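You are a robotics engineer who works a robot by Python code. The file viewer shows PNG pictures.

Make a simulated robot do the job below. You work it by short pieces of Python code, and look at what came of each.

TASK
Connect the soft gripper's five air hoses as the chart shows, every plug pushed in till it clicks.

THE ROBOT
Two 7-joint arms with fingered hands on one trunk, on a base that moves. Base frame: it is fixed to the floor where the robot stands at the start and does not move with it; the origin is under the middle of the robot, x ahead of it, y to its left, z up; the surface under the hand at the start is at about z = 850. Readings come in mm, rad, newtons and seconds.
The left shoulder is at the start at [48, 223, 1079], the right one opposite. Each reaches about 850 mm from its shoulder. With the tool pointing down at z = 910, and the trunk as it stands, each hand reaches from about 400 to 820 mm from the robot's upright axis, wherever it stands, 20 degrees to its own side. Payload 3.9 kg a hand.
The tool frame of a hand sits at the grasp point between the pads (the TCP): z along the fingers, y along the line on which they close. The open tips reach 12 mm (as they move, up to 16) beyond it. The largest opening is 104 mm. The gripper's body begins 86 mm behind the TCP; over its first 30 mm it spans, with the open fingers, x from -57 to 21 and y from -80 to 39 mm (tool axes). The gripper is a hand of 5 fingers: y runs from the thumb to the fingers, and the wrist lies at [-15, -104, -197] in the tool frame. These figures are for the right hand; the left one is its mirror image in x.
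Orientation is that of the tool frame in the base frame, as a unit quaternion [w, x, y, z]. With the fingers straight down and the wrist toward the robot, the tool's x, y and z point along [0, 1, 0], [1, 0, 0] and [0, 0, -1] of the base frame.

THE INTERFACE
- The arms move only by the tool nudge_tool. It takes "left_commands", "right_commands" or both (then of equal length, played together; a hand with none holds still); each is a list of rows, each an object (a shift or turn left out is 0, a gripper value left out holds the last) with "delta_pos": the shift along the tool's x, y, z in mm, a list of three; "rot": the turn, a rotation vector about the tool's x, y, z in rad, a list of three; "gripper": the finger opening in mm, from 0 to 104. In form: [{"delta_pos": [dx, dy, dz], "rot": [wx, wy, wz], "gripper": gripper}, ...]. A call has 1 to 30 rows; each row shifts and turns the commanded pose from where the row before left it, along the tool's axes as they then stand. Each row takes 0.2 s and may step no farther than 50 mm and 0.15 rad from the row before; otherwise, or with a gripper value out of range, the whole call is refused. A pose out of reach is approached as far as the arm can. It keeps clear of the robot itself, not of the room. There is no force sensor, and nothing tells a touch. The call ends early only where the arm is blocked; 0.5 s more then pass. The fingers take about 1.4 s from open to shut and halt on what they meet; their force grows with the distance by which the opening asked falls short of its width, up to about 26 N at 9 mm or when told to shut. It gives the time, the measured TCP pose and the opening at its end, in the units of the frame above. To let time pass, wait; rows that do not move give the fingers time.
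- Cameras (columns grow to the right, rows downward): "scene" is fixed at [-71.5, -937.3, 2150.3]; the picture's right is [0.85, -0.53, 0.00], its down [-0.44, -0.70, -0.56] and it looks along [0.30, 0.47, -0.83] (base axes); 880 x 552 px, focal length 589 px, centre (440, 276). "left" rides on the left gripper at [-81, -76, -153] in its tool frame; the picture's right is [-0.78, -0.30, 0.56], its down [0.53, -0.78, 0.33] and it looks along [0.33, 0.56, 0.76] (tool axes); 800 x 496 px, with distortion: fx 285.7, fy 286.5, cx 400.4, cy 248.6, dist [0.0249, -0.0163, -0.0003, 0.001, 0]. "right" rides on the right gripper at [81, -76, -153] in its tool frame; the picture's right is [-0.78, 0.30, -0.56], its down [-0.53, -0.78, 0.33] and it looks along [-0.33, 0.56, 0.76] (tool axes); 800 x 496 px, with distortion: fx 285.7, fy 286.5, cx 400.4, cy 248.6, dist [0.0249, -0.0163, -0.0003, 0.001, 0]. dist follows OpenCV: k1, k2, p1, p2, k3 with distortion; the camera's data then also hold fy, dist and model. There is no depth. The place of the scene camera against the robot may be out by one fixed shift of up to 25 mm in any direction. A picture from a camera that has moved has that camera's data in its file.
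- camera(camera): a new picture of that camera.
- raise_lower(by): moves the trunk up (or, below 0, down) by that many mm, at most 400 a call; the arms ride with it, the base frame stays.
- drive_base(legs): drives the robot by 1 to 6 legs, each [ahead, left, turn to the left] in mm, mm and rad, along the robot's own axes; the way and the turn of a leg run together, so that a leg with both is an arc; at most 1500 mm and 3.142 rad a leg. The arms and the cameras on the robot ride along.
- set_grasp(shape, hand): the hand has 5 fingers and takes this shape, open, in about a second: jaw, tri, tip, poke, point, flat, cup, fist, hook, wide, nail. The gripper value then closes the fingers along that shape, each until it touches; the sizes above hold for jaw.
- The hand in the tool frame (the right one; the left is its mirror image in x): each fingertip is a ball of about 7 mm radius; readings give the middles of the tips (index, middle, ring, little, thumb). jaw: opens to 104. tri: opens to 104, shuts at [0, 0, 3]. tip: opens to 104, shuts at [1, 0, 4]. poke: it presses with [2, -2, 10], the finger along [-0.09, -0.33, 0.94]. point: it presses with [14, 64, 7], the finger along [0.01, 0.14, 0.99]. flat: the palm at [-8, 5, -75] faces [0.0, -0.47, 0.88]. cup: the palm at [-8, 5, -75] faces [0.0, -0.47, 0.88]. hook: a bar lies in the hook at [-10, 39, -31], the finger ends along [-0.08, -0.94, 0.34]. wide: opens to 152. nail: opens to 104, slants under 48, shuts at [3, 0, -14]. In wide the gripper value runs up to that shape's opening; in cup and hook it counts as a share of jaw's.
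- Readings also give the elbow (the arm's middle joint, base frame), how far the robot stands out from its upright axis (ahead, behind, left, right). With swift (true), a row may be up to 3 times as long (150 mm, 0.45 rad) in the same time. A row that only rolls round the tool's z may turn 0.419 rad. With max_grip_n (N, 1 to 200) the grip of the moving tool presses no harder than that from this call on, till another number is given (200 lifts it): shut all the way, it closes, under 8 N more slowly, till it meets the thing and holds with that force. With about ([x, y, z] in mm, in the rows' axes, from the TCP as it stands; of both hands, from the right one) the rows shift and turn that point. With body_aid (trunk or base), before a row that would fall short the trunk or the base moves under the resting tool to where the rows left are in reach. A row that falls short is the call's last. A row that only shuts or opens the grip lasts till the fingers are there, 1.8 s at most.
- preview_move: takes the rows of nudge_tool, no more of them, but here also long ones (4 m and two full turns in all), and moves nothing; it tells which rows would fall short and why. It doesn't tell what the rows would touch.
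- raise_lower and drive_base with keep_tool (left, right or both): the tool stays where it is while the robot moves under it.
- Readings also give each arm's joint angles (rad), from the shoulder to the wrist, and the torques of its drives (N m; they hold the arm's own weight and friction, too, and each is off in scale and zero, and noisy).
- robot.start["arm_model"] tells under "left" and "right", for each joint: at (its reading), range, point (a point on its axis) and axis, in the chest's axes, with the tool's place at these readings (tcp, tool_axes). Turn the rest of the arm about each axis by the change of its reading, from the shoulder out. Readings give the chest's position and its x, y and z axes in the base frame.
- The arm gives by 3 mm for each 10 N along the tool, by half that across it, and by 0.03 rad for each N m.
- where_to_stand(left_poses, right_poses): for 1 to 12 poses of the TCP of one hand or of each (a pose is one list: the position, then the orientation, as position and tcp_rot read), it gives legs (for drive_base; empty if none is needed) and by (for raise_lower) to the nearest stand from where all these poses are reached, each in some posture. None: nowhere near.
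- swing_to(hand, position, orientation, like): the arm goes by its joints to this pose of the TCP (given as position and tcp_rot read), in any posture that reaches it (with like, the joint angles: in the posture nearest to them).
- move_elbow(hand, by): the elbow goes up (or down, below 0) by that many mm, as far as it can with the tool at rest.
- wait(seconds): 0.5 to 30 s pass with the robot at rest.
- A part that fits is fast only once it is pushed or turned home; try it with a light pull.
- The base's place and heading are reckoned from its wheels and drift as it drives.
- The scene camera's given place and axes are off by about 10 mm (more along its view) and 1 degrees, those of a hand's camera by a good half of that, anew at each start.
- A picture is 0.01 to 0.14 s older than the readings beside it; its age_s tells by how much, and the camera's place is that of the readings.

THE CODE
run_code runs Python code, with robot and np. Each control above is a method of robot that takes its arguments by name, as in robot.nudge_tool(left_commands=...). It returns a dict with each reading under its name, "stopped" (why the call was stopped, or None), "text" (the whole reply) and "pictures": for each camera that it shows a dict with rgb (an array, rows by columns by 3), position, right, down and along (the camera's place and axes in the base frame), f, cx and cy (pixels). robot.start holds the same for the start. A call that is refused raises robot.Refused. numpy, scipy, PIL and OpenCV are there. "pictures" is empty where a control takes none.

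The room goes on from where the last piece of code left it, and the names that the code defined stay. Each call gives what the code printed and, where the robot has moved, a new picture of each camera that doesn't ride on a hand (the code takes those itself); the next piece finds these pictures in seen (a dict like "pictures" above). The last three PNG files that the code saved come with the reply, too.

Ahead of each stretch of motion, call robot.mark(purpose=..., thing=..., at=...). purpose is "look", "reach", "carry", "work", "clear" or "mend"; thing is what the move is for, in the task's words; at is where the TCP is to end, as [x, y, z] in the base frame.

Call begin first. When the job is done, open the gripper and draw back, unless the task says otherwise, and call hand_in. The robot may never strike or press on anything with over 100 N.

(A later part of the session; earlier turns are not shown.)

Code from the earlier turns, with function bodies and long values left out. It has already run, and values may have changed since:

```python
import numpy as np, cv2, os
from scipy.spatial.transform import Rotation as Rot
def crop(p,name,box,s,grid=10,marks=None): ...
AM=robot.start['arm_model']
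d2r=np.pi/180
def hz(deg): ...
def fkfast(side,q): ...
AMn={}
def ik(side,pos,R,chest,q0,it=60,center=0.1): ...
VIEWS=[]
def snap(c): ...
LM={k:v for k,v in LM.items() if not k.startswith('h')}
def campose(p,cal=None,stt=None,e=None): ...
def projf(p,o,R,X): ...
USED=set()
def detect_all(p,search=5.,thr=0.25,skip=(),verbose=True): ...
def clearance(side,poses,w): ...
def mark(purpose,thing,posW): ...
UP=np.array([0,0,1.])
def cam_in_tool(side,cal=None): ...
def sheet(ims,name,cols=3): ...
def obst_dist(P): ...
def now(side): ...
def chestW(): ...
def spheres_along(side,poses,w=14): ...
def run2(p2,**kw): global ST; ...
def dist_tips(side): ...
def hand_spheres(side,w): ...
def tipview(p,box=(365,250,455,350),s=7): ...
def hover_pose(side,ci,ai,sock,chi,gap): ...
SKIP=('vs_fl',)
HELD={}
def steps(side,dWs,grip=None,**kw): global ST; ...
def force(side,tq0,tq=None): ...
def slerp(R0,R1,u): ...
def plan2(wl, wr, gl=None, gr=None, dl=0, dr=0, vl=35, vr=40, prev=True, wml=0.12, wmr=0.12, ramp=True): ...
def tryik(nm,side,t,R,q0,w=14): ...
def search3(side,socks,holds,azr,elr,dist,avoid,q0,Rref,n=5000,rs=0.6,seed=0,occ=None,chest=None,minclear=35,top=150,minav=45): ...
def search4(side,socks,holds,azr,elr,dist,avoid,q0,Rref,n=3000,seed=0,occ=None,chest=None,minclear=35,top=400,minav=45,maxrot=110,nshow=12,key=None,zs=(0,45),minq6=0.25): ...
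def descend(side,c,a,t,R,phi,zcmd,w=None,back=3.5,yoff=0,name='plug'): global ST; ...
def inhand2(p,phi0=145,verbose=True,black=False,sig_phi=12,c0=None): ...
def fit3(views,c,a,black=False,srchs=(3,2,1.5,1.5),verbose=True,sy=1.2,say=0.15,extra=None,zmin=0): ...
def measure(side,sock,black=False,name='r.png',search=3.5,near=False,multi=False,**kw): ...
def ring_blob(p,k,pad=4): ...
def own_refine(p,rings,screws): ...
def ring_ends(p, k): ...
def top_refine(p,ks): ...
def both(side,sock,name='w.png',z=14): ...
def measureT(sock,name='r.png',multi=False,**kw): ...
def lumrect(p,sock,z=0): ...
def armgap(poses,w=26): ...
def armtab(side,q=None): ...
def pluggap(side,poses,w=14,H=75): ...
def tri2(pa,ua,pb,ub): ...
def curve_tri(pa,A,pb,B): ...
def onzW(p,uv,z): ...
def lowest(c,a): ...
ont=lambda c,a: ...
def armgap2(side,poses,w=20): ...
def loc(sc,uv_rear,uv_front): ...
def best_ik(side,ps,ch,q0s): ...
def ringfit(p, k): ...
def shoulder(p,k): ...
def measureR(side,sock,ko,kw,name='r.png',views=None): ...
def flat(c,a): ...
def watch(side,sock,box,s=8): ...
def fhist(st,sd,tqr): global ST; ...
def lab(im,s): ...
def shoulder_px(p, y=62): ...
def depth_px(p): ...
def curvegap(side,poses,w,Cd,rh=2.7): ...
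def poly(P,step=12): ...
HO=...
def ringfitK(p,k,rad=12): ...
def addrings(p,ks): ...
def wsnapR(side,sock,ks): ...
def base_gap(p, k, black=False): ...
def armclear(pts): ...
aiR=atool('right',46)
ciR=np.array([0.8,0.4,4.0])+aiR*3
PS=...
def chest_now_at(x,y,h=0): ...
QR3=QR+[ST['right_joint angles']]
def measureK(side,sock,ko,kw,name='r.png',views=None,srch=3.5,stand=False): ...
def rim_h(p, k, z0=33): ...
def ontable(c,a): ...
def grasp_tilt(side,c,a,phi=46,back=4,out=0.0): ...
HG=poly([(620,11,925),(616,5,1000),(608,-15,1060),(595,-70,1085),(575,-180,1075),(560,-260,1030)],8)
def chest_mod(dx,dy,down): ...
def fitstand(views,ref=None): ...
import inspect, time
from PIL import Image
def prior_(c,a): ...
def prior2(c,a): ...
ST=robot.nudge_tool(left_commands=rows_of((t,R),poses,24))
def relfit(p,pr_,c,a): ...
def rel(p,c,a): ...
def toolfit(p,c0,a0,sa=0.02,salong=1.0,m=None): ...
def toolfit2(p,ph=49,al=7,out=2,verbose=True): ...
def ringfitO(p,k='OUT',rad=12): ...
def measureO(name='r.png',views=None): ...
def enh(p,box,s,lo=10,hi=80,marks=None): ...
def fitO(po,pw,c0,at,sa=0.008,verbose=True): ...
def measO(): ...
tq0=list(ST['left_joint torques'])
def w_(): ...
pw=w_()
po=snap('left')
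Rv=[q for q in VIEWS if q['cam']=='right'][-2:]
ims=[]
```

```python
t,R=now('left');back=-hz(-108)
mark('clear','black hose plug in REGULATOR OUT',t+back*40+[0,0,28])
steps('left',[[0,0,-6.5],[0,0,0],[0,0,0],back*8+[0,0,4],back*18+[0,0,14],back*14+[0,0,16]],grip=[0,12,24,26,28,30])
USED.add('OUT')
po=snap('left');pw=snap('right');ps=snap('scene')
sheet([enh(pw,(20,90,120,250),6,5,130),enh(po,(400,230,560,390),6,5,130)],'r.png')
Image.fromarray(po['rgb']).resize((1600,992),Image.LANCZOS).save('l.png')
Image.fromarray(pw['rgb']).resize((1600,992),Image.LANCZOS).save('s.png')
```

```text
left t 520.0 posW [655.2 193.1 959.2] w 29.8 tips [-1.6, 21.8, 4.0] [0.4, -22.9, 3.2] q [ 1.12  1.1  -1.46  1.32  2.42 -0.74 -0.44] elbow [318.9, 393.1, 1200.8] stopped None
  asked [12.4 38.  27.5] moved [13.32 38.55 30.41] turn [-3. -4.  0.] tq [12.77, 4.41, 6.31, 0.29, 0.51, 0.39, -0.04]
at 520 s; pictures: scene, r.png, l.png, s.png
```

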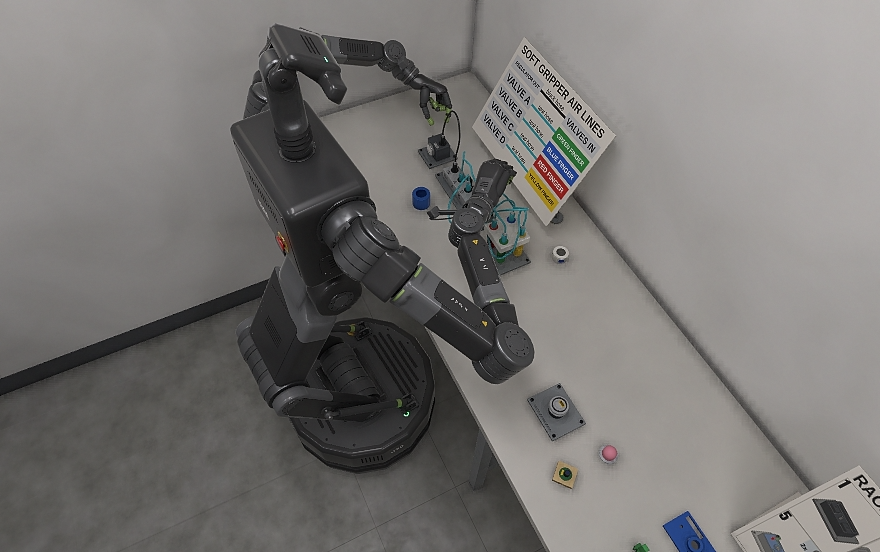

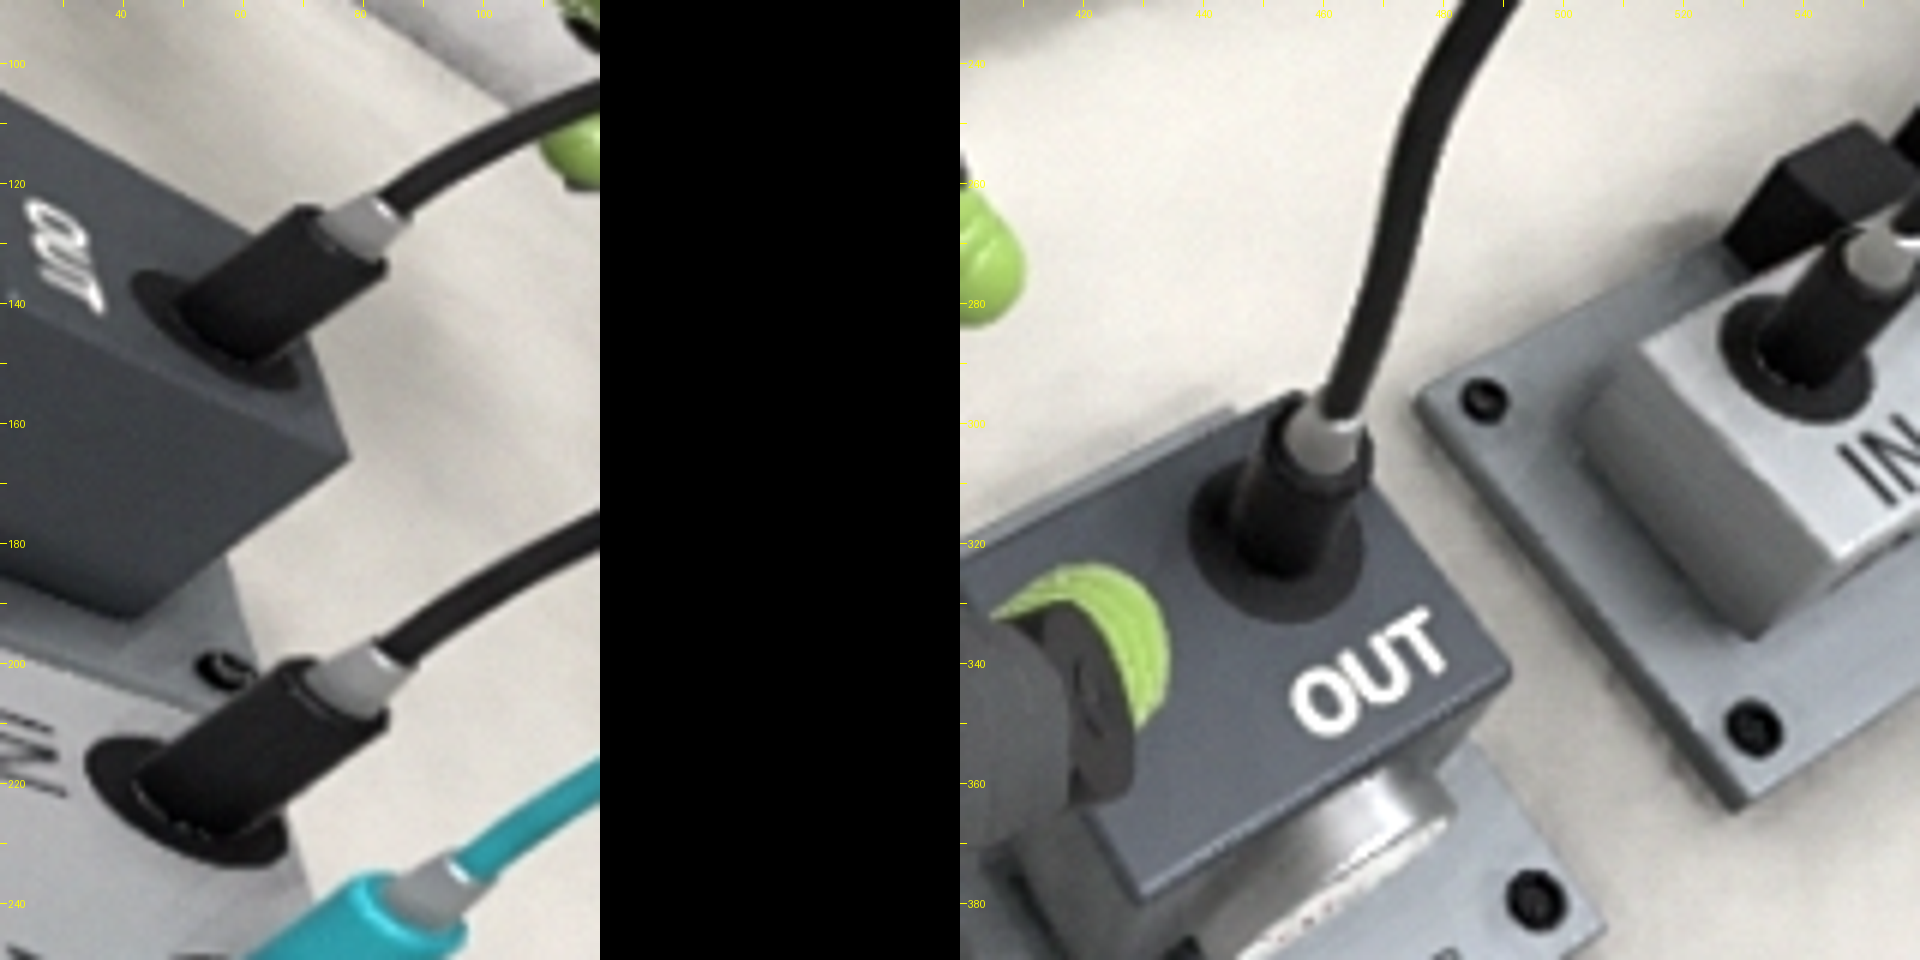

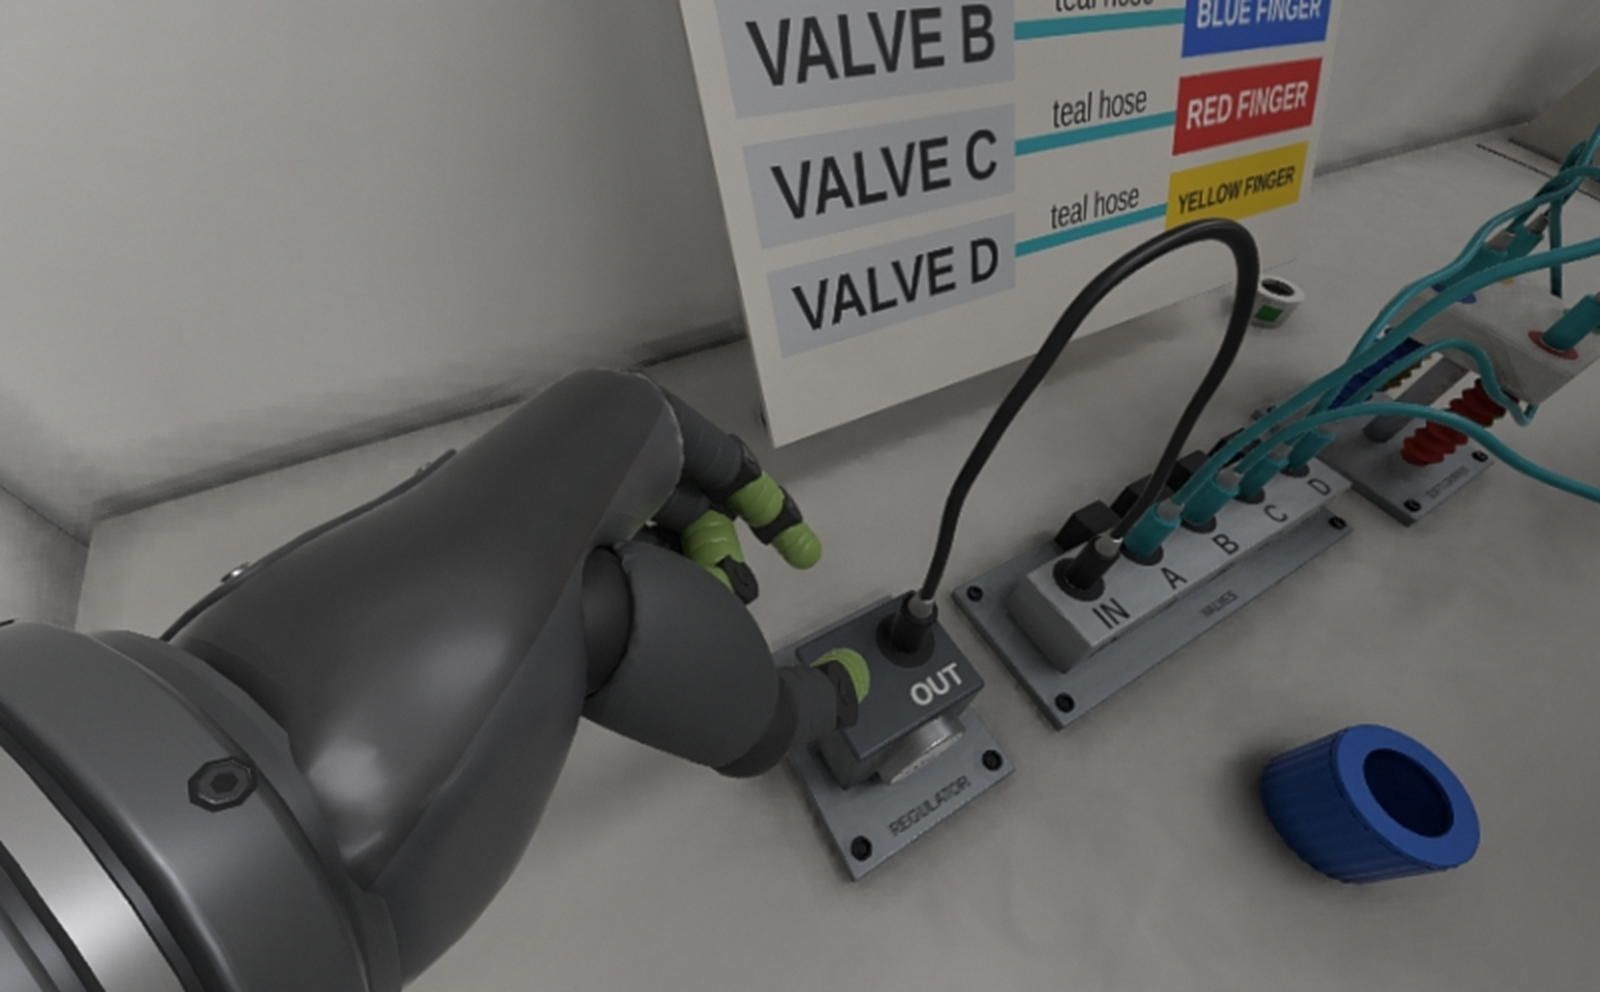

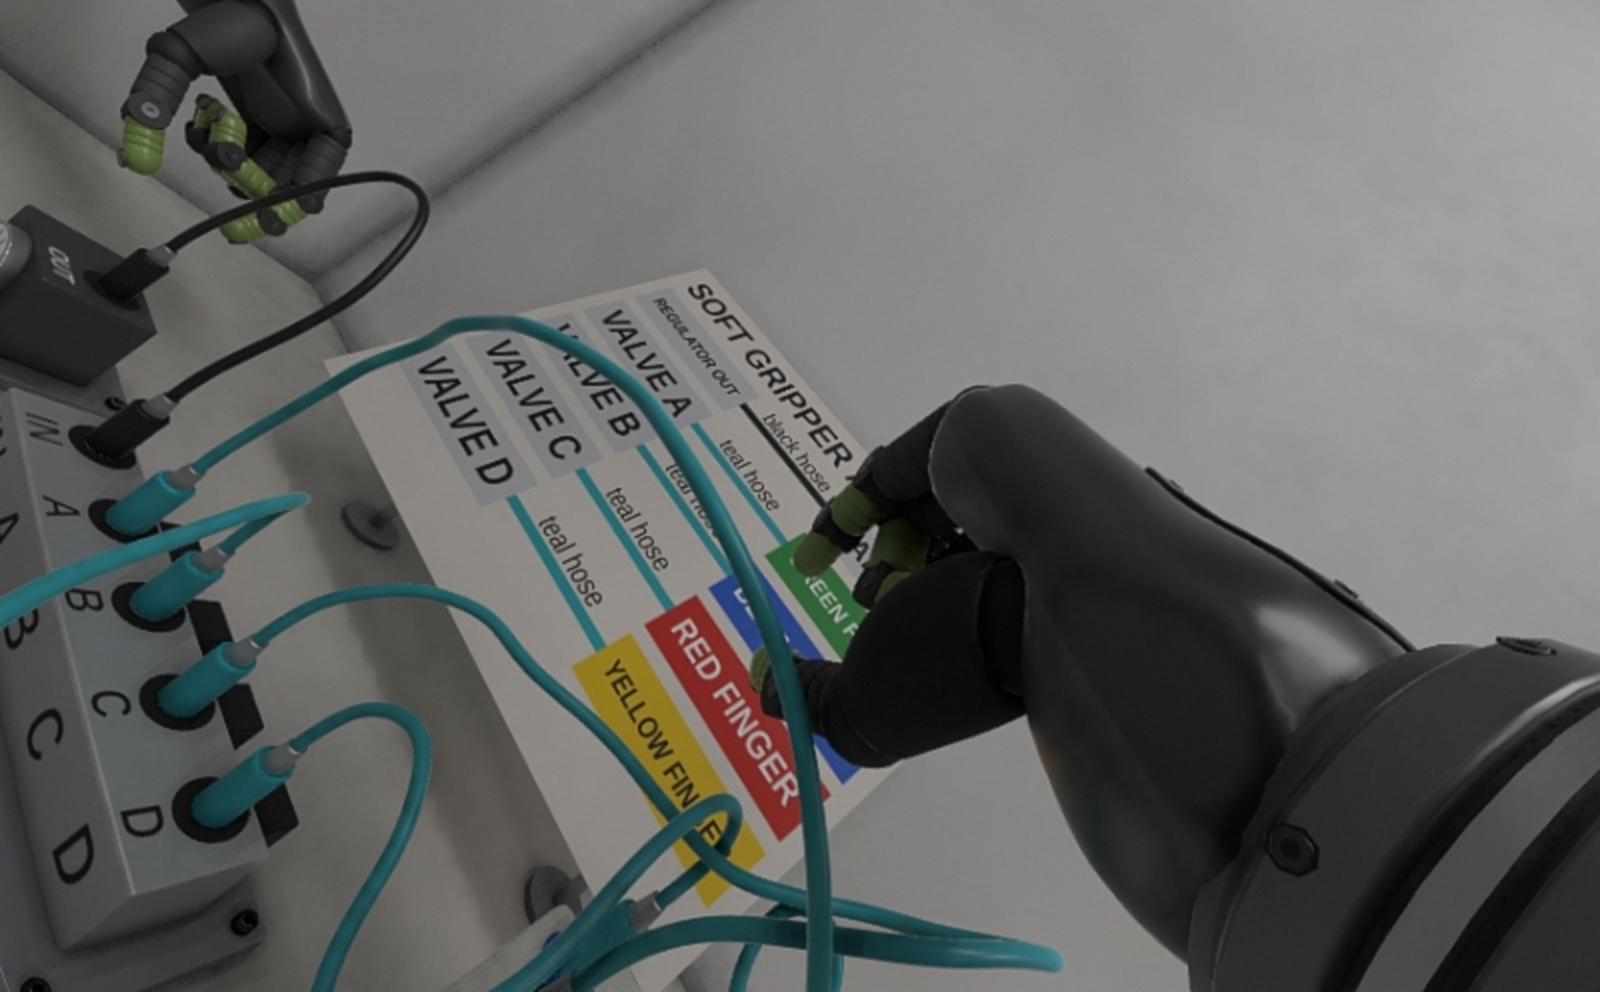

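```python
from PIL import ImageDraw
po['e']=HELD['views'][0]['e'].copy();detect_all(po,3.5,skip=SKIP);addrings(po,['IN','A','B','OUT'])
pw['e']=HELD['views'][1]['e'].copy();detect_all(pw,3,skip=SKIP,verbose=False);addrings(pw,['B','C','D','IN'])
print({k:np.shape(v) for k,v in HO.items()},np.shape(HG));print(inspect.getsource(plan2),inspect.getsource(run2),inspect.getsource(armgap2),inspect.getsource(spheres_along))
def overlay(p,box,s,curves):
    im=crop(p,None,box,s);d=ImageDraw.Draw(im);o,R=campose(p)
    for Cv,col in curves:
        uv,Xc=projf(p,o,R,np.array(Cv))
        for u,x in zip(uv,Xc):
            if x[2]>20 and np.hypot(*x[:2])/x[2]<2:
                X,Y=(u-np.array(box[:2])+0.5)*s;d.ellipse([X-2,Y-2,X+2,Y+2],fill=col)
    return im
cv=[(HO['red'],'red'),(HO['yel'],'yellow'),(HO['blue'],'blue'),(HG,'lime')]
overlay(pw,(0,100,600,496),2.6,cv).save('r.png');overlay(ps,(420,130,560,290),7,cv).save('s.png');overlay(po,(520,40,800,330),4,cv).save('l.png')
print(np.round(HO['red'][::max(1,len(HO['red'])//14)]));print(np.round(HG[::max(1,len(HG)//14)]))
print(ciR,aiR,PS['red'],now('right'),ST['right_joint angles'])
```

```text
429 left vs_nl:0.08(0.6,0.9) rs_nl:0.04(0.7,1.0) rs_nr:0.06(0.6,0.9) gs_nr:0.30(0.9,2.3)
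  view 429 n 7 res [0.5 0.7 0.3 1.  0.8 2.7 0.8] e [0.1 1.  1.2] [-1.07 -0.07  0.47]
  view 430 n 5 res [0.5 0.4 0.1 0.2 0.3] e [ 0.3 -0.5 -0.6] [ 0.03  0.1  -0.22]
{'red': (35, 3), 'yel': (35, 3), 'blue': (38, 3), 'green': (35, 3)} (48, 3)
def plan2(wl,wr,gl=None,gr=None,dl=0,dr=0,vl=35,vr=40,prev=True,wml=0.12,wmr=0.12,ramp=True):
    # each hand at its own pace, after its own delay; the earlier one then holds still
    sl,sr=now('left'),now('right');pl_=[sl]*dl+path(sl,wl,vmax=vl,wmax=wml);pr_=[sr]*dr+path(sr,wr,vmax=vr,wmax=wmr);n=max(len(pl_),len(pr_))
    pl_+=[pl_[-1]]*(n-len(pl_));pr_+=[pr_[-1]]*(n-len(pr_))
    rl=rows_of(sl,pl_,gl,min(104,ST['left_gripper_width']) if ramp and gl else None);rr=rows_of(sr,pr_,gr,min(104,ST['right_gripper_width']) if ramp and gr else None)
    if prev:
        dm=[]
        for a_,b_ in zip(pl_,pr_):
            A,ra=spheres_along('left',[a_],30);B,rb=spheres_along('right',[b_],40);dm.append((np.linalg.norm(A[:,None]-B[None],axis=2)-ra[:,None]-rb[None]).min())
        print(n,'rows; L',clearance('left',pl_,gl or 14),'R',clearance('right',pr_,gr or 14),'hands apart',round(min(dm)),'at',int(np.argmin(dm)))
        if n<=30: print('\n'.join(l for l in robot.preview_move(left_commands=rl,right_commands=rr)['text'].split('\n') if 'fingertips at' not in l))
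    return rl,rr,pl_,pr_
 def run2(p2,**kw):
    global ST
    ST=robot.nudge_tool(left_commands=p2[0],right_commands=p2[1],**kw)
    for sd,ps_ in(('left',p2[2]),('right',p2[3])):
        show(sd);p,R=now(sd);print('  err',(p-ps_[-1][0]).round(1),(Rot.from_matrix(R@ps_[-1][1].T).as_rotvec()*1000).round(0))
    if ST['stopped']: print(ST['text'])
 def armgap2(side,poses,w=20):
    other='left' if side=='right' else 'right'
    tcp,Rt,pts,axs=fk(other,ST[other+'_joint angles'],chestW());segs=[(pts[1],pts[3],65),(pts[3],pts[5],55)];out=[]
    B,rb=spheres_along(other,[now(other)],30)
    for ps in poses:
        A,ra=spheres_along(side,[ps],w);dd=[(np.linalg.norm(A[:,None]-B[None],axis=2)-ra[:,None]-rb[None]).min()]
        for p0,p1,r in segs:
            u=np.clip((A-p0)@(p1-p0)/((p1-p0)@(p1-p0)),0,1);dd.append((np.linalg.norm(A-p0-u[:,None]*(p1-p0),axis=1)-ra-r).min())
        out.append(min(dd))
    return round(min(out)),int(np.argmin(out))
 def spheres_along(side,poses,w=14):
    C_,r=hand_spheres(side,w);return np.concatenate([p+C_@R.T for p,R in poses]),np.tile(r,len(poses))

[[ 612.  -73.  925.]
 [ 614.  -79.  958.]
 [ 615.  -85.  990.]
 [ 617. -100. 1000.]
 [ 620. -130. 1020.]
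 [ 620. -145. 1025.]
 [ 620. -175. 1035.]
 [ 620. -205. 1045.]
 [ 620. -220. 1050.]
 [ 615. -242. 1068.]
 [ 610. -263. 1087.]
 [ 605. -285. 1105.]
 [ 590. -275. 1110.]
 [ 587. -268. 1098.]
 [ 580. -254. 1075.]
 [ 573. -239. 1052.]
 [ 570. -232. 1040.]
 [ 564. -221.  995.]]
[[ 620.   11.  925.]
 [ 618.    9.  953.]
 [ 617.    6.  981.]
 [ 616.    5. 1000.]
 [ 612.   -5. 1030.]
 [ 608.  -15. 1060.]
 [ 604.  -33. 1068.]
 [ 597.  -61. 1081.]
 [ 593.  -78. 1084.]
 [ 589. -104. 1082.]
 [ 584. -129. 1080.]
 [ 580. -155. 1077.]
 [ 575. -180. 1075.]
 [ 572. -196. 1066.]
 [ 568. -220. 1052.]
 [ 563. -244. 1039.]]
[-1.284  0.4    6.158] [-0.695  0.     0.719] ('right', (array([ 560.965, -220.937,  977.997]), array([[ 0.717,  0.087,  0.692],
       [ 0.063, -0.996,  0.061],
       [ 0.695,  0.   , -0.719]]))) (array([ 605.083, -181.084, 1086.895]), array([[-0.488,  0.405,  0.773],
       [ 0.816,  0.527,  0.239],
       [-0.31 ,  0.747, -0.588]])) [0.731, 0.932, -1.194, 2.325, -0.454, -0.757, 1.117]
at 520 s; pictures: r.png, s.png, l.png
```

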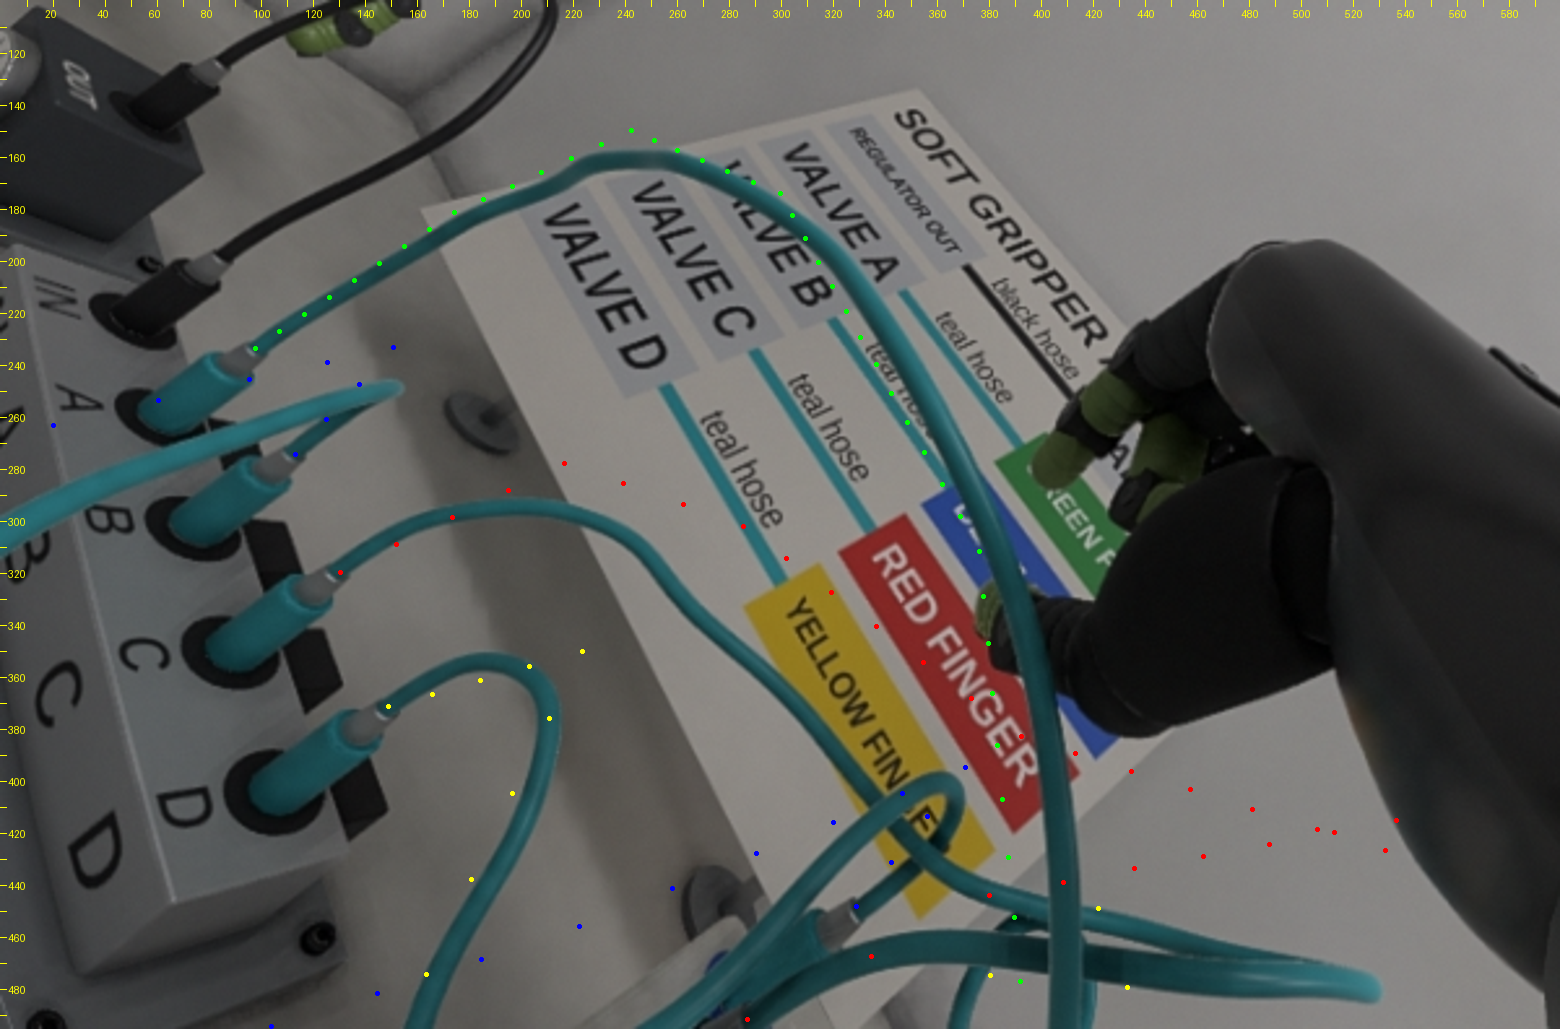

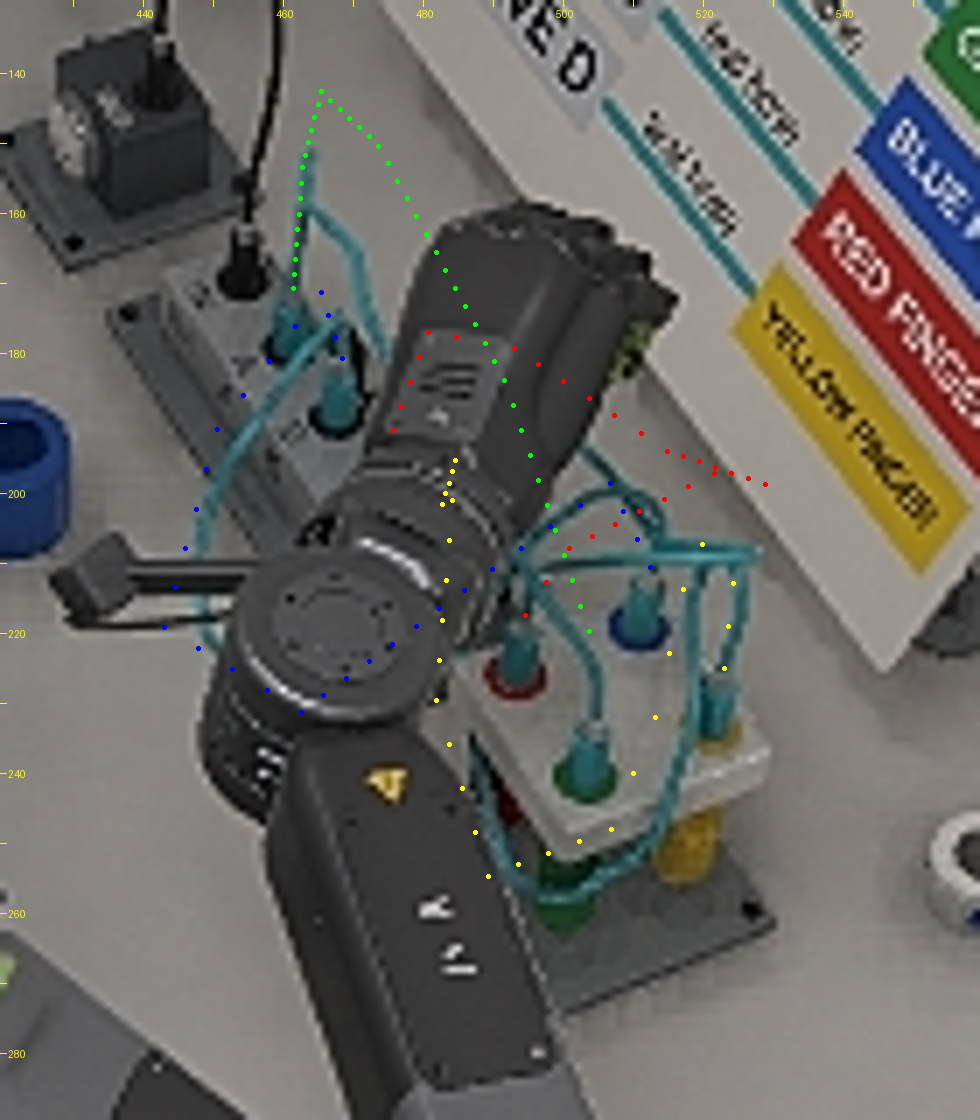

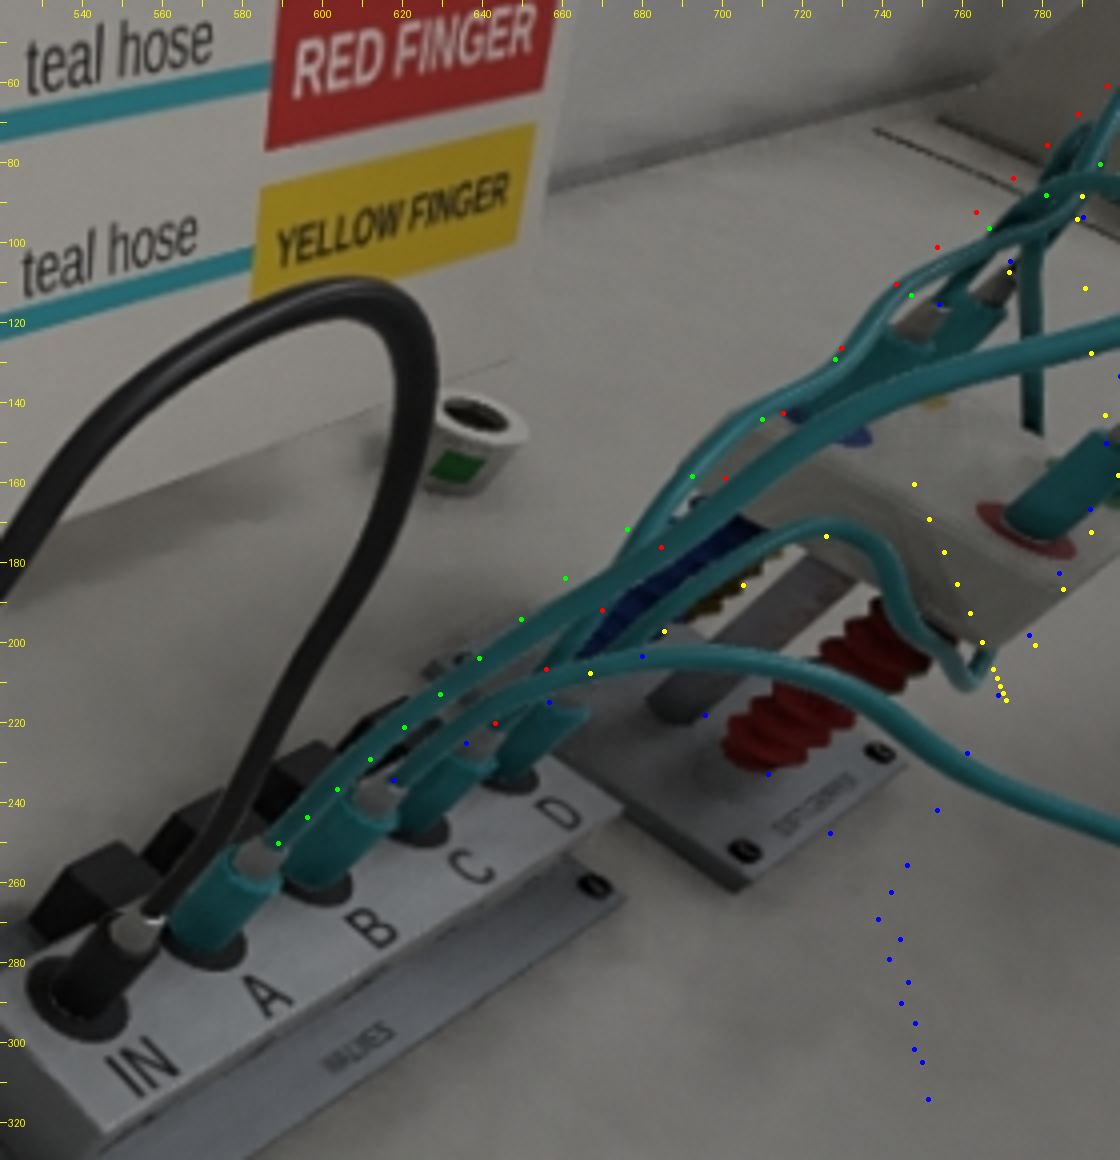

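```python
Gs=[(461,171),(462,160),(464,150),(462.7,158.5),(466.5,161),(470,165),(472,174),(475,181),(485,198),(495,213),(501,221),(505,228),(504,233)]
curve_tri(pw,[(120,217),(160,191),(200,173),(235,161),(270,165),(300,183),(330,215),(355,255),(378,300),(395,350),(405,400),(409,450),(410,490)],ps,Gs)
print('blue')
Bs=[(468,182),(467.5,175),(461,179),(455,187),(450,197),(448,208),(448.5,220),(455,226),(470,228),(485,220),(494,207),(500,201),(507,199),(513,203),(513,209)]
curve_tri(pw,[(140,253),(100,268),(50,287),(5,305),(255,490),(290,455),(320,422),(345,403),(362,400),(366,415),(350,435)],ps,Bs)
print('red')
Rs_=[(503,194),(509,199),(515,206),(521,208),(528,208),(520,209),(510,208.5),(501,209),(495,211),(494,218)]
curve_tri(pw,[(330,405),(350,430),(380,445),(440,457),(490,470),(528,478),(490,483),(440,475),(380,463),(330,468),(295,488)],ps,Rs_)
t,R=now('right');C_,r=hand_spheres('right',27);print(np.c_[t+C_@R.T,r].round())
```

```text
(120, 217) [617.   8. 949.] 0.0 [461. 166.]
(160, 191) [625.  14. 982.] 0.0 [463. 155.]
(200, 173) [ 609.   -9. 1023.] 0.1 [464. 151.]
(235, 161) [ 586.  -39. 1056.] 0.0 [463. 153.]
(270, 165) [ 546.  -89. 1079.] 0.1 [462. 164.]
(300, 183) [ 559.  -99. 1084.] 0.3 [468. 163.]
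(330, 215) [ 548. -131. 1088.] 0.3 [471. 172.]
(355, 255) [ 539. -157. 1087.] 0.2 [475. 180.]
(378, 300) [ 536. -180. 1084.] 1.0 [479. 187.]
(395, 350) [ 535. -200. 1078.] 1.1 [483. 194.]
(405, 400) [ 537. -217. 1070.] 0.9 [487. 201.]
(409, 450) [ 540. -233. 1059.] 0.7 [492. 208.]
(410, 490) [ 543. -245. 1050.] 0.3 [495. 213.]
blue
(140, 253) [606. -38. 957.] 0.1 [468. 176.]
(100, 268) [ 485. -134. 1035.] 0.1 [450. 197.]
(50, 287) [675.  49. 812.] 0.1 [468. 182.]
(5, 305) [ 499. -110.  987.] 0.3 [449. 201.]
(255, 490) [ 548. -210.  994.] 0.4 [487. 217.]
(290, 455) [ 437. -196. 1083.] 0.1 [448. 209.]
(320, 422) [ 572. -207. 1020.] 0.2 [495. 206.]
(345, 403) [ 584. -208. 1031.] 0.0 [499. 202.]
(362, 400) [ 588. -213. 1038.] 0.0 [502. 200.]
(366, 415) [ 570. -218. 1042.] 0.0 [497. 204.]
(350, 435) [ 614. -228. 1011.] 0.1 [513. 207.]
red
(330, 405) [ 624. -206. 1006.] 0.2 [511. 201.]
(350, 430) [ 622. -226. 1010.] 0.1 [515. 206.]
(380, 445) [ 625. -246. 1020.] 0.0 [521. 208.]
(440, 457) [ 617. -271. 1049.] 0.0 [526. 208.]
(490, 470) [ 590. -280. 1073.] 0.0 [521. 209.]
(528, 478) [ 546. -269. 1089.] 0.0 [504. 209.]
(490, 483) [ 537. -257. 1077.] 0.0 [497. 210.]
(440, 475) [ 544. -248. 1062.] 0.1 [497. 210.]
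(380, 463) [ 555. -234. 1041.] 0.0 [496. 211.]
(330, 468) [ 560. -224. 1019.] 0.3 [495. 213.]
(295, 488) [ 562. -221. 1000.] 0.2 [494. 217.]
[[ 616. -170. 1099.    7.]
 [ 599. -191. 1071.    8.]
 [ 607. -168. 1109.    8.]
 [ 590. -168. 1127.    9.]
 [ 556. -174. 1144.   12.]
 [ 587. -196. 1072.    9.]
 [ 554. -211. 1082.   14.]
 [ 523. -217. 1101.   19.]
 [ 596. -189. 1109.    8.]
 [ 602. -178. 1131.    9.]
 [ 597. -207. 1116.    8.]
 [ 605. -196. 1137.    9.]
 [ 596. -220. 1124.    8.]
 [ 604. -213. 1144.    9.]
 [ 572. -218. 1122.    8.]
 [ 572. -231. 1128.    8.]
 [ 559. -205. 1145.   33.]
 [ 580. -224. 1158.   13.]
 [ 553. -240. 1156.   14.]
 [ 517. -232. 1141.   40.]
 [ 466. -267. 1129.   46.]
 [ 418. -295. 1130.   64.]
 [ 429. -216. 1105.   14.]
 [ 402. -194. 1094.   24.]]
at 520 s; pictures: none, as the robot has not moved
```

```python
def dens(P,st=8):
    P=np.array(P,float);return np.concatenate([np.linspace(P[i],P[i+1],max(2,int(np.linalg.norm(P[i+1]-P[i])/st))) for i in range(len(P)-1)])
HG=dens([(620,11,925),(617,8,960),(609,-9,1023),(586,-39,1056),(562,-90,1082),(548,-131,1088),(536,-180,1084),(537,-217,1070),(543,-245,1050),(556,-268,1015),(559,-273,995)])
HBl=dens([(616,-31,925),(606,-38,957),(560,-65,985),(499,-110,987),(480,-150,975),(500,-190,975),(548,-210,994),(572,-207,1020),(588,-213,1038),(614,-228,1011),(616,-226,995)])
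HR=dens([(612,-73,925),(615,-95,985),(624,-206,1006),(625,-246,1020),(617,-271,1049),(590,-280,1073),(546,-269,1089),(537,-257,1077),(555,-234,1041),(564,-221,995)])
HK=dens([(625,53,925),(632,60,990),(635,85,1040),(635,125,1040),(642,150,990),(644,150,940)])
ALLH=np.r_[HG,HBl,HR,HK,HO['yel']]
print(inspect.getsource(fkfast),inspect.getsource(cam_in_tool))
ch=chestW();print(ch[0],ST['left_elbow'],{k:v for k,v in ST.items() if 'stand' in k or 'out' in k})
PSr=hover_pose('right',ciR,aiR,'red',0,-12)
BR,rbR=spheres_along('right',[PSr,(PSr[0]+[-60,0,40],PSr[1]),(PSr[0]+[-70,0,120],PSr[1])],27)
oc,Rc_=cam_in_tool('left');CL,rL=hand_spheres('left',30);q0=np.array(ST['left_joint angles']);rng=np.random.default_rng(0);m=AM['left'];cands=[]
pl0=[q for q in VIEWS if q['cam']=='left'][-1]
for it in range(60000):
    q=np.clip(q0+rng.normal(size=7)*[.6,.35,.6,.5,.8,.6,.9]+[-.3,-.1,.2,.4,-.3,0,.3],m['lo']+.2,m['hi']-.2)
    t,Rt,pts,axs=fkfast('left',q);t=ch[0]+ch[1]@t;Rt=ch[1]@Rt
    o=t+Rt@oc;v=LM['red']+UP*15-o;dist=np.linalg.norm(v)
    if dist>400 or t[2]<950: continue
    el=np.degrees(np.arcsin(-v[2]/dist))
    if el<8 or el>35: continue
    uv,Xc=projf(pl0,o,Rt@Rc_,np.array([LM['red'],LM['green']+UP*35,LM['blue']+UP*35]))
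    if Xc[:,2].min()<50 or uv[:,0].min()<450 or uv[:,0].max()>770 or uv[:,1].min()<30 or uv[:,1].max()>470:
        if not(Xc[:,2].min()>50 and uv[:,1].max()<150 and uv[:,1].min()>25 and uv[:,0].min()>30 and uv[:,0].max()<770): continue
    A=t+CL@Rt.T
    gh=(np.linalg.norm(A[:,None]-ALLH[None,::3],axis=2).min(1)-rL).min();gr=(np.linalg.norm(A[:,None]-BR[None],axis=2)-rL[:,None]-rbR[None]).min()
    go=min((d-rL).min() for d in obst_dist(A).values());gb=(np.linalg.norm(A[:,:2]-[190,-103],axis=1)-rL-150).min();pw_=ch[0]+pts@ch[1].T
    if min(gh,go)<45 or gr<35 or gb<15 or armclear(pw_)<50: continue
    cands.append((286/Xc[0,2]*np.cos(el*d2r)-0.08*np.linalg.norm(q-q0),q,t,Rt,o,el,uv[0],gh,gr,go,gb))
cands.sort(key=lambda x:-x[0]);print(len(cands))
for c_ in cands[:10]: print(round(c_[0],2),c_[1].round(2),c_[2].round(),c_[4].round(),round(c_[5]),c_[6].round(),np.round(c_[7:]),np.degrees(Rot.from_matrix(c_[3]@now('left')[1].T).magnitude()).round())
```

```text
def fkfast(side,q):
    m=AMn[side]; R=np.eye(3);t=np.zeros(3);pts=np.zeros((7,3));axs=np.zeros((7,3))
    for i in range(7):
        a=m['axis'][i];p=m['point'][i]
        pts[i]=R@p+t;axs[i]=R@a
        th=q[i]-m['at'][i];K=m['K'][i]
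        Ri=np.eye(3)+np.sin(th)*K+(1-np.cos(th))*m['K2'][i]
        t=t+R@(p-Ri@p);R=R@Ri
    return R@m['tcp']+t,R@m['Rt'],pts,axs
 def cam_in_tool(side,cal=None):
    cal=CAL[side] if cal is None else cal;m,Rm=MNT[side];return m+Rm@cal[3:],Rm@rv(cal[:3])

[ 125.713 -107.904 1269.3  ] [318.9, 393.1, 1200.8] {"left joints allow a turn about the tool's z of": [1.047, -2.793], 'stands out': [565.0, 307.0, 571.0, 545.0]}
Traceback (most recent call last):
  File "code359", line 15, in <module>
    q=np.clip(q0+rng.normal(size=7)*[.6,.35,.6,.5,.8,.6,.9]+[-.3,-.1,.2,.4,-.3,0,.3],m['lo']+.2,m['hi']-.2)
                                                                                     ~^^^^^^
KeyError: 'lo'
at 520 s; pictures: none, as the robot has not moved
```

```python
m=AMn['left'];cands=[];t1=time.time()
for it in range(150000):
    if time.time()-t1>70: break
    q=np.clip(q0+rng.normal(size=7)*[.6,.35,.6,.5,.8,.6,.9]+[-.3,-.1,.2,.4,-.3,0,.3],m['lo']+.2,m['hi']-.2)
    t,Rt,pts,axs=fkfast('left',q);t=ch[0]+ch[1]@t;Rt=ch[1]@Rt
    o=t+Rt@oc;v=LM['red']+UP*15-o;dist=np.linalg.norm(v)
    if dist>420 or t[2]<950: continue
    el=np.degrees(np.arcsin(-v[2]/dist))
    if el<8 or el>35: continue
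    uv,Xc=projf(pl0,o,Rt@Rc_,np.array([LM['red'],LM['green']+UP*35,LM['blue']+UP*35]))
    if Xc[:,2].min()<50 or uv[:,0].min()<450 or uv[:,0].max()>770 or uv[:,1].min()<30 or uv[:,1].max()>470:
        if not(Xc[:,2].min()>50 and uv[:,1].max()<150 and uv[:,1].min()>25 and uv[:,0].min()>30 and uv[:,0].max()<770): continue
    A=t+CL@Rt.T
    gh=(np.linalg.norm(A[:,None]-ALLH[None,::3],axis=2).min(1)-rL).min();gr=(np.linalg.norm(A[:,None]-BR[None],axis=2)-rL[:,None]-rbR[None]).min()
    go=min((d-rL).min() for d in obst_dist(A).values());gb=(np.linalg.norm(A[:,:2]-[150,-105],axis=1)-rL-170).min();pw_=ch[0]+pts@ch[1].T
    if min(gh,go)<45 or gr<35 or gb<15 or armclear(pw_)<50: continue
    cands.append((286/Xc[0,2]*np.cos(el*d2r)-0.08*np.linalg.norm(q-q0),q,t,Rt,o,el,uv[0],gh,gr,go,gb))
cands.sort(key=lambda x:-x[0]);print(it,len(cands))
for c_ in cands[:12]: print(round(c_[0],2),c_[1].round(2),c_[2].round(),c_[4].round(),round(c_[5]),c_[6].round(),np.round(c_[7:]),np.degrees(Rot.from_matrix(c_[3]@now('left')[1].T).magnitude()).round())
```

```text
149999 354
1.36 [ 0.9   0.63 -0.98  1.97  0.92 -0.47 -0.79] [ 664. -122. 1135.] [ 516.  -16. 1113.] 33 [714.  52.] [ 67.  49. 131. 171.] 111.0
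1.33 [ 1.17  0.68 -1.25  1.87  1.49 -0.27 -1.25] [ 664. -141. 1148.] [ 538.  -10. 1120.] 34 [720.  60.] [ 69.  51. 133. 197.] 118.0
1.25 [ 1.13  0.8  -1.32  1.9   2.35 -0.13 -1.95] [ 648. -112. 1130.] [ 517.   13. 1099.] 28 [707. 130.] [ 60.  48. 140. 183.] 109.0
1.11 [ 0.75  0.92 -1.06  2.01  0.99  0.17  0.05] [ 618.  -61. 1131.] [ 460.   34. 1126.] 29 [740. 386.] [ 47.  73. 173. 133.] 71.0
1.09 [ 1.12  0.45 -1.    1.29  2.4  -0.94 -1.96] [ 698. -139. 1147.] [ 619.   26. 1135.] 32 [735. 163.] [ 77. 112.  98. 290.] 111.0
1.08 [ 1.48  0.95 -1.76  2.02  1.62  0.21 -0.7 ] [ 637.  -66. 1139.] [ 483.   34. 1133.] 31 [744. 219.] [ 70.  81. 162. 156.] 87.0
1.08 [ 0.99  0.74 -1.08  1.8   2.66 -0.6  -2.13] [ 599. -123. 1159.] [ 513.   35. 1121.] 29 [722. 301.] [ 66.  36. 192. 193.] 111.0
1.07 [ 1.03  0.79 -1.15  1.98  1.41 -0.34 -1.29] [ 647.  -96. 1128.] [ 518.   32. 1103.] 26 [608.  71.] [ 58.  46. 143. 193.] 121.0
1.06 [ 0.82  0.95 -0.93  2.26  0.6  -0.3  -0.32] [ 608.  -49. 1174.] [ 455.   43. 1132.] 29 [740.  93.] [ 99.  66. 205. 135.] 109.0
1.05 [ 1.25  1.01 -1.57  2.03  0.55  0.56  0.12] [ 553.  -81. 1177.] [ 452.   59. 1115.] 25 [749. 373.] [ 71.  36. 192. 147.] 106.0
1.04 [ 0.76  0.99 -0.9   2.31  0.54 -0.24 -0.43] [ 590.  -47. 1182.] [ 447.   52. 1122.] 26 [721.  73.] [104.  60. 199. 136.] 119.0
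1.02 [ 1.    1.05 -1.17  2.17  1.73 -0.06 -1.43] [ 608.  -44. 1164.] [ 470.   67. 1117.] 25 [697. 108.] [ 93.  71. 193. 163.] 114.0
at 520 s; pictures: none, as the robot has not moved
```

```python
cd=cands[3];WL=(cd[2]+[-15,35,15],cd[3]);tl,Rl=now('left');tr,Rr=now('right')
for chi in(-20,-10,0,10,20,30):
    P_=hover_pose('right',ciR,aiR,'red',chi,-12);pre=[(P_[0]-hz(chi)*d_+UP*d_*0.35,P_[1]) for d_ in(0,10,20,35,50,70)]
    q,err,marg,pts=best_ik('right',P_,ch,QR3);print(chi,round(marg,2),q.round(2),'green hose',curvegap('right',pre,24,HG),'blue',curvegap('right',pre,24,HBl),'red',curvegap('right',pre,24,HR[:-2]),pluggap('right',pre[:2],24,40),clearance('right',pre[:1],14))
```

```text
-20 0.05 [ 0.15 -0.35 -0.57  1.81 -1.31 -1.96  2.19] green hose (19, 4, array([ 541., -236., 1057.])) blue (-1, 12, array([ 510., -194.,  979.])) red (20, 3, array([ 560., -226., 1013.])) {'blue': (37, 41), 'red': (3, 7), 'green': (19, 22)} {'stand': (8.3, 0, 1)}
-10 0.13 [ 0.09 -0.27 -0.61  1.93 -1.23 -1.87  2.08] green hose (15, 4, array([ 543., -245., 1050.])) blue (-4, 1, array([ 529., -202.,  986.])) red (20, 3, array([ 560., -226., 1013.])) {'red': (3, 7), 'green': (16, 20)} {'stand': (8.3, 0, 1)}
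0 0.21 [ 0.05 -0.19 -0.63  2.04 -1.12 -1.79  1.98] green hose (11, 4, array([ 543., -245., 1050.])) blue (-9, 1, array([ 529., -202.,  986.])) red (18, 4, array([ 550., -240., 1050.])) {'blue': (40, 43), 'red': (3, 7), 'green': (14, 16)} {'stand': (8.3, 0, 1)}
10 0.29 [ 0.01 -0.11 -0.62  2.14 -0.99 -1.69  1.88] green hose (6, 4, array([ 546., -251., 1041.])) blue (-5, 5, array([ 529., -202.,  986.])) red (16, 4, array([ 546., -246., 1059.])) {'blue': (37, 40), 'red': (3, 7), 'green': (8, 10)} {'stand': (8.3, 0, 1)}
20 0.28 [ 0.03  0.06 -0.65  2.23 -0.78 -1.67  1.85] green hose (3, 4, array([ 546., -251., 1041.])) blue (-9, 5, array([ 538., -206.,  990.])) red (15, 4, array([ 546., -246., 1059.])) {'blue': (34, 37), 'red': (3, 7), 'green': (1, 3)} {'stand': (8.3, 0, 1)}
30 0.22 [ 0.27  0.43 -0.88  2.3  -0.43 -1.76  2.11] green hose (-2, 3, array([ 556., -268., 1015.])) blue (-7, 5, array([ 538., -206.,  990.])) red (16, 4, array([ 546., -246., 1059.])) {'blue': (31, 34), 'yellow': (38, 42), 'red': (3, 7), 'green': (-5, -3)} {'stand': (8.3, 0, 1)}
at 520 s; pictures: none, as the robot has not moved
```

```python
Rg=hover_pose('right',ciR,aiR,'red',0,-12)[1];print(np.degrees(Rot.from_matrix(Rg@Rr.T).magnitude()))
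wr=[(tr+[2,0,35],Rr),(np.array([575,-190,1142.]),slerp(Rr,Rg,0.2)),(np.array([515,-212,1125.]),slerp(Rr,Rg,0.62)),(np.array([495,-222,1050.]),Rg)]
wl=[(tl+[5,15,50],Rl),(np.array([640,175,1100.]),slerp(Rl,WL[1],0.35)),WL]
P2=plan2(wl,wr,vl=35,vr=30,wml=0.1,wmr=0.13)
for nm,Cv in(('green',HG),('blue',HBl),('red',HR),('black',HK)):
    print(nm,'R',[curvegap('right',[p],27,Cv)[0] for p in P2[3]],'L',curvegap('left',P2[2],30,Cv)[0])
q=np.array(ST['right_joint angles'])
for p in P2[3][::2]:
    q,err,marg,pts=ik('right',*p,ch,q,it=25);print(p[0].round(),q.round(2),round(err,1),round(marg,2),pts[3].round(),round(armclear(pts)))
```

```text
124.54734706441944
20 rows; L {} R {} hands apart 126 at 19
right hand would fall short: row 6, 7, 8, 9, 10 (row 6: joint 4 at its end (1 is at the shoulder); short by 11.0 mm and 0.122 rad; the last pose is in reach with the trunk moved by -100.0 mm; with body_aid the robot looks for a place from which the rows are in reach)
green R [12, 30, 34, 37, 37, 34, 32, 31, 29, 30, 31, 33, 33, 32, 30, 29, 29, 31, 33, 35] L 62
blue R [38, 60, 69, 75, 80, 82, 85, 88, 91, 94, 97, 99, 100, 99, 95, 90, 84, 74, 64, 58] L 142
red R [34, 48, 54, 59, 64, 69, 67, 65, 65, 64, 64, 58, 54, 46, 38, 31, 28, 31, 36, 40] L 149
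black R [251, 261, 269, 276, 281, 284, 287, 290, 293, 296, 299, 300, 301, 301, 300, 298, 295, 292, 290, 288] L 41
[ 606. -181. 1100.] [ 0.75  0.93 -1.17  2.34 -0.4  -0.76  1.08] 0.0 0.18 [ 318. -581. 1121.] 159
[ 602. -182. 1132.] [ 0.75  0.88 -1.11  2.41 -0.34 -0.94  1.08] 0.0 0.1 [ 327. -570. 1114.] 188
[ 579. -189. 1142.] [ 0.61  0.75 -1.04  2.51 -0.46 -1.22  1.13] 0.0 0.01 [ 321. -540. 1070.] 161
[ 560. -195. 1141.] [ 0.43  0.55 -0.95  2.51 -0.64 -1.4   1.1 ] 23.7 0.0 [ 297. -487. 1013.] 104
[ 541. -202. 1137.] [ 0.21  0.3  -0.87  2.51 -0.87 -1.45  1.04] 29.8 0.0 [ 247. -412.  962.] 62
[ 525. -208. 1131.] [ 0.06  0.07 -0.85  2.51 -1.1  -1.46  1.06] 17.0 0.0 [ 198. -339.  943.] 79
[ 514. -213. 1124.] [ 0.   -0.08 -0.87  2.5  -1.26 -1.54  1.17] 0.0 0.02 [ 179. -289.  945.] 98
[ 505. -216. 1108.] [-0.02 -0.18 -0.87  2.44 -1.37 -1.65  1.32] 0.0 0.07 [ 172. -258.  950.] 109
[ 499. -220. 1084.] [-0.04 -0.25 -0.83  2.38 -1.41 -1.76  1.5 ] 0.0 0.14 [ 166. -235.  956.] 119
[ 495. -222. 1057.] [-0.05 -0.3  -0.78  2.32 -1.39 -1.85  1.67] 0.0 0.1 [ 163. -220.  961.] 125
at 520 s; pictures: scene
```

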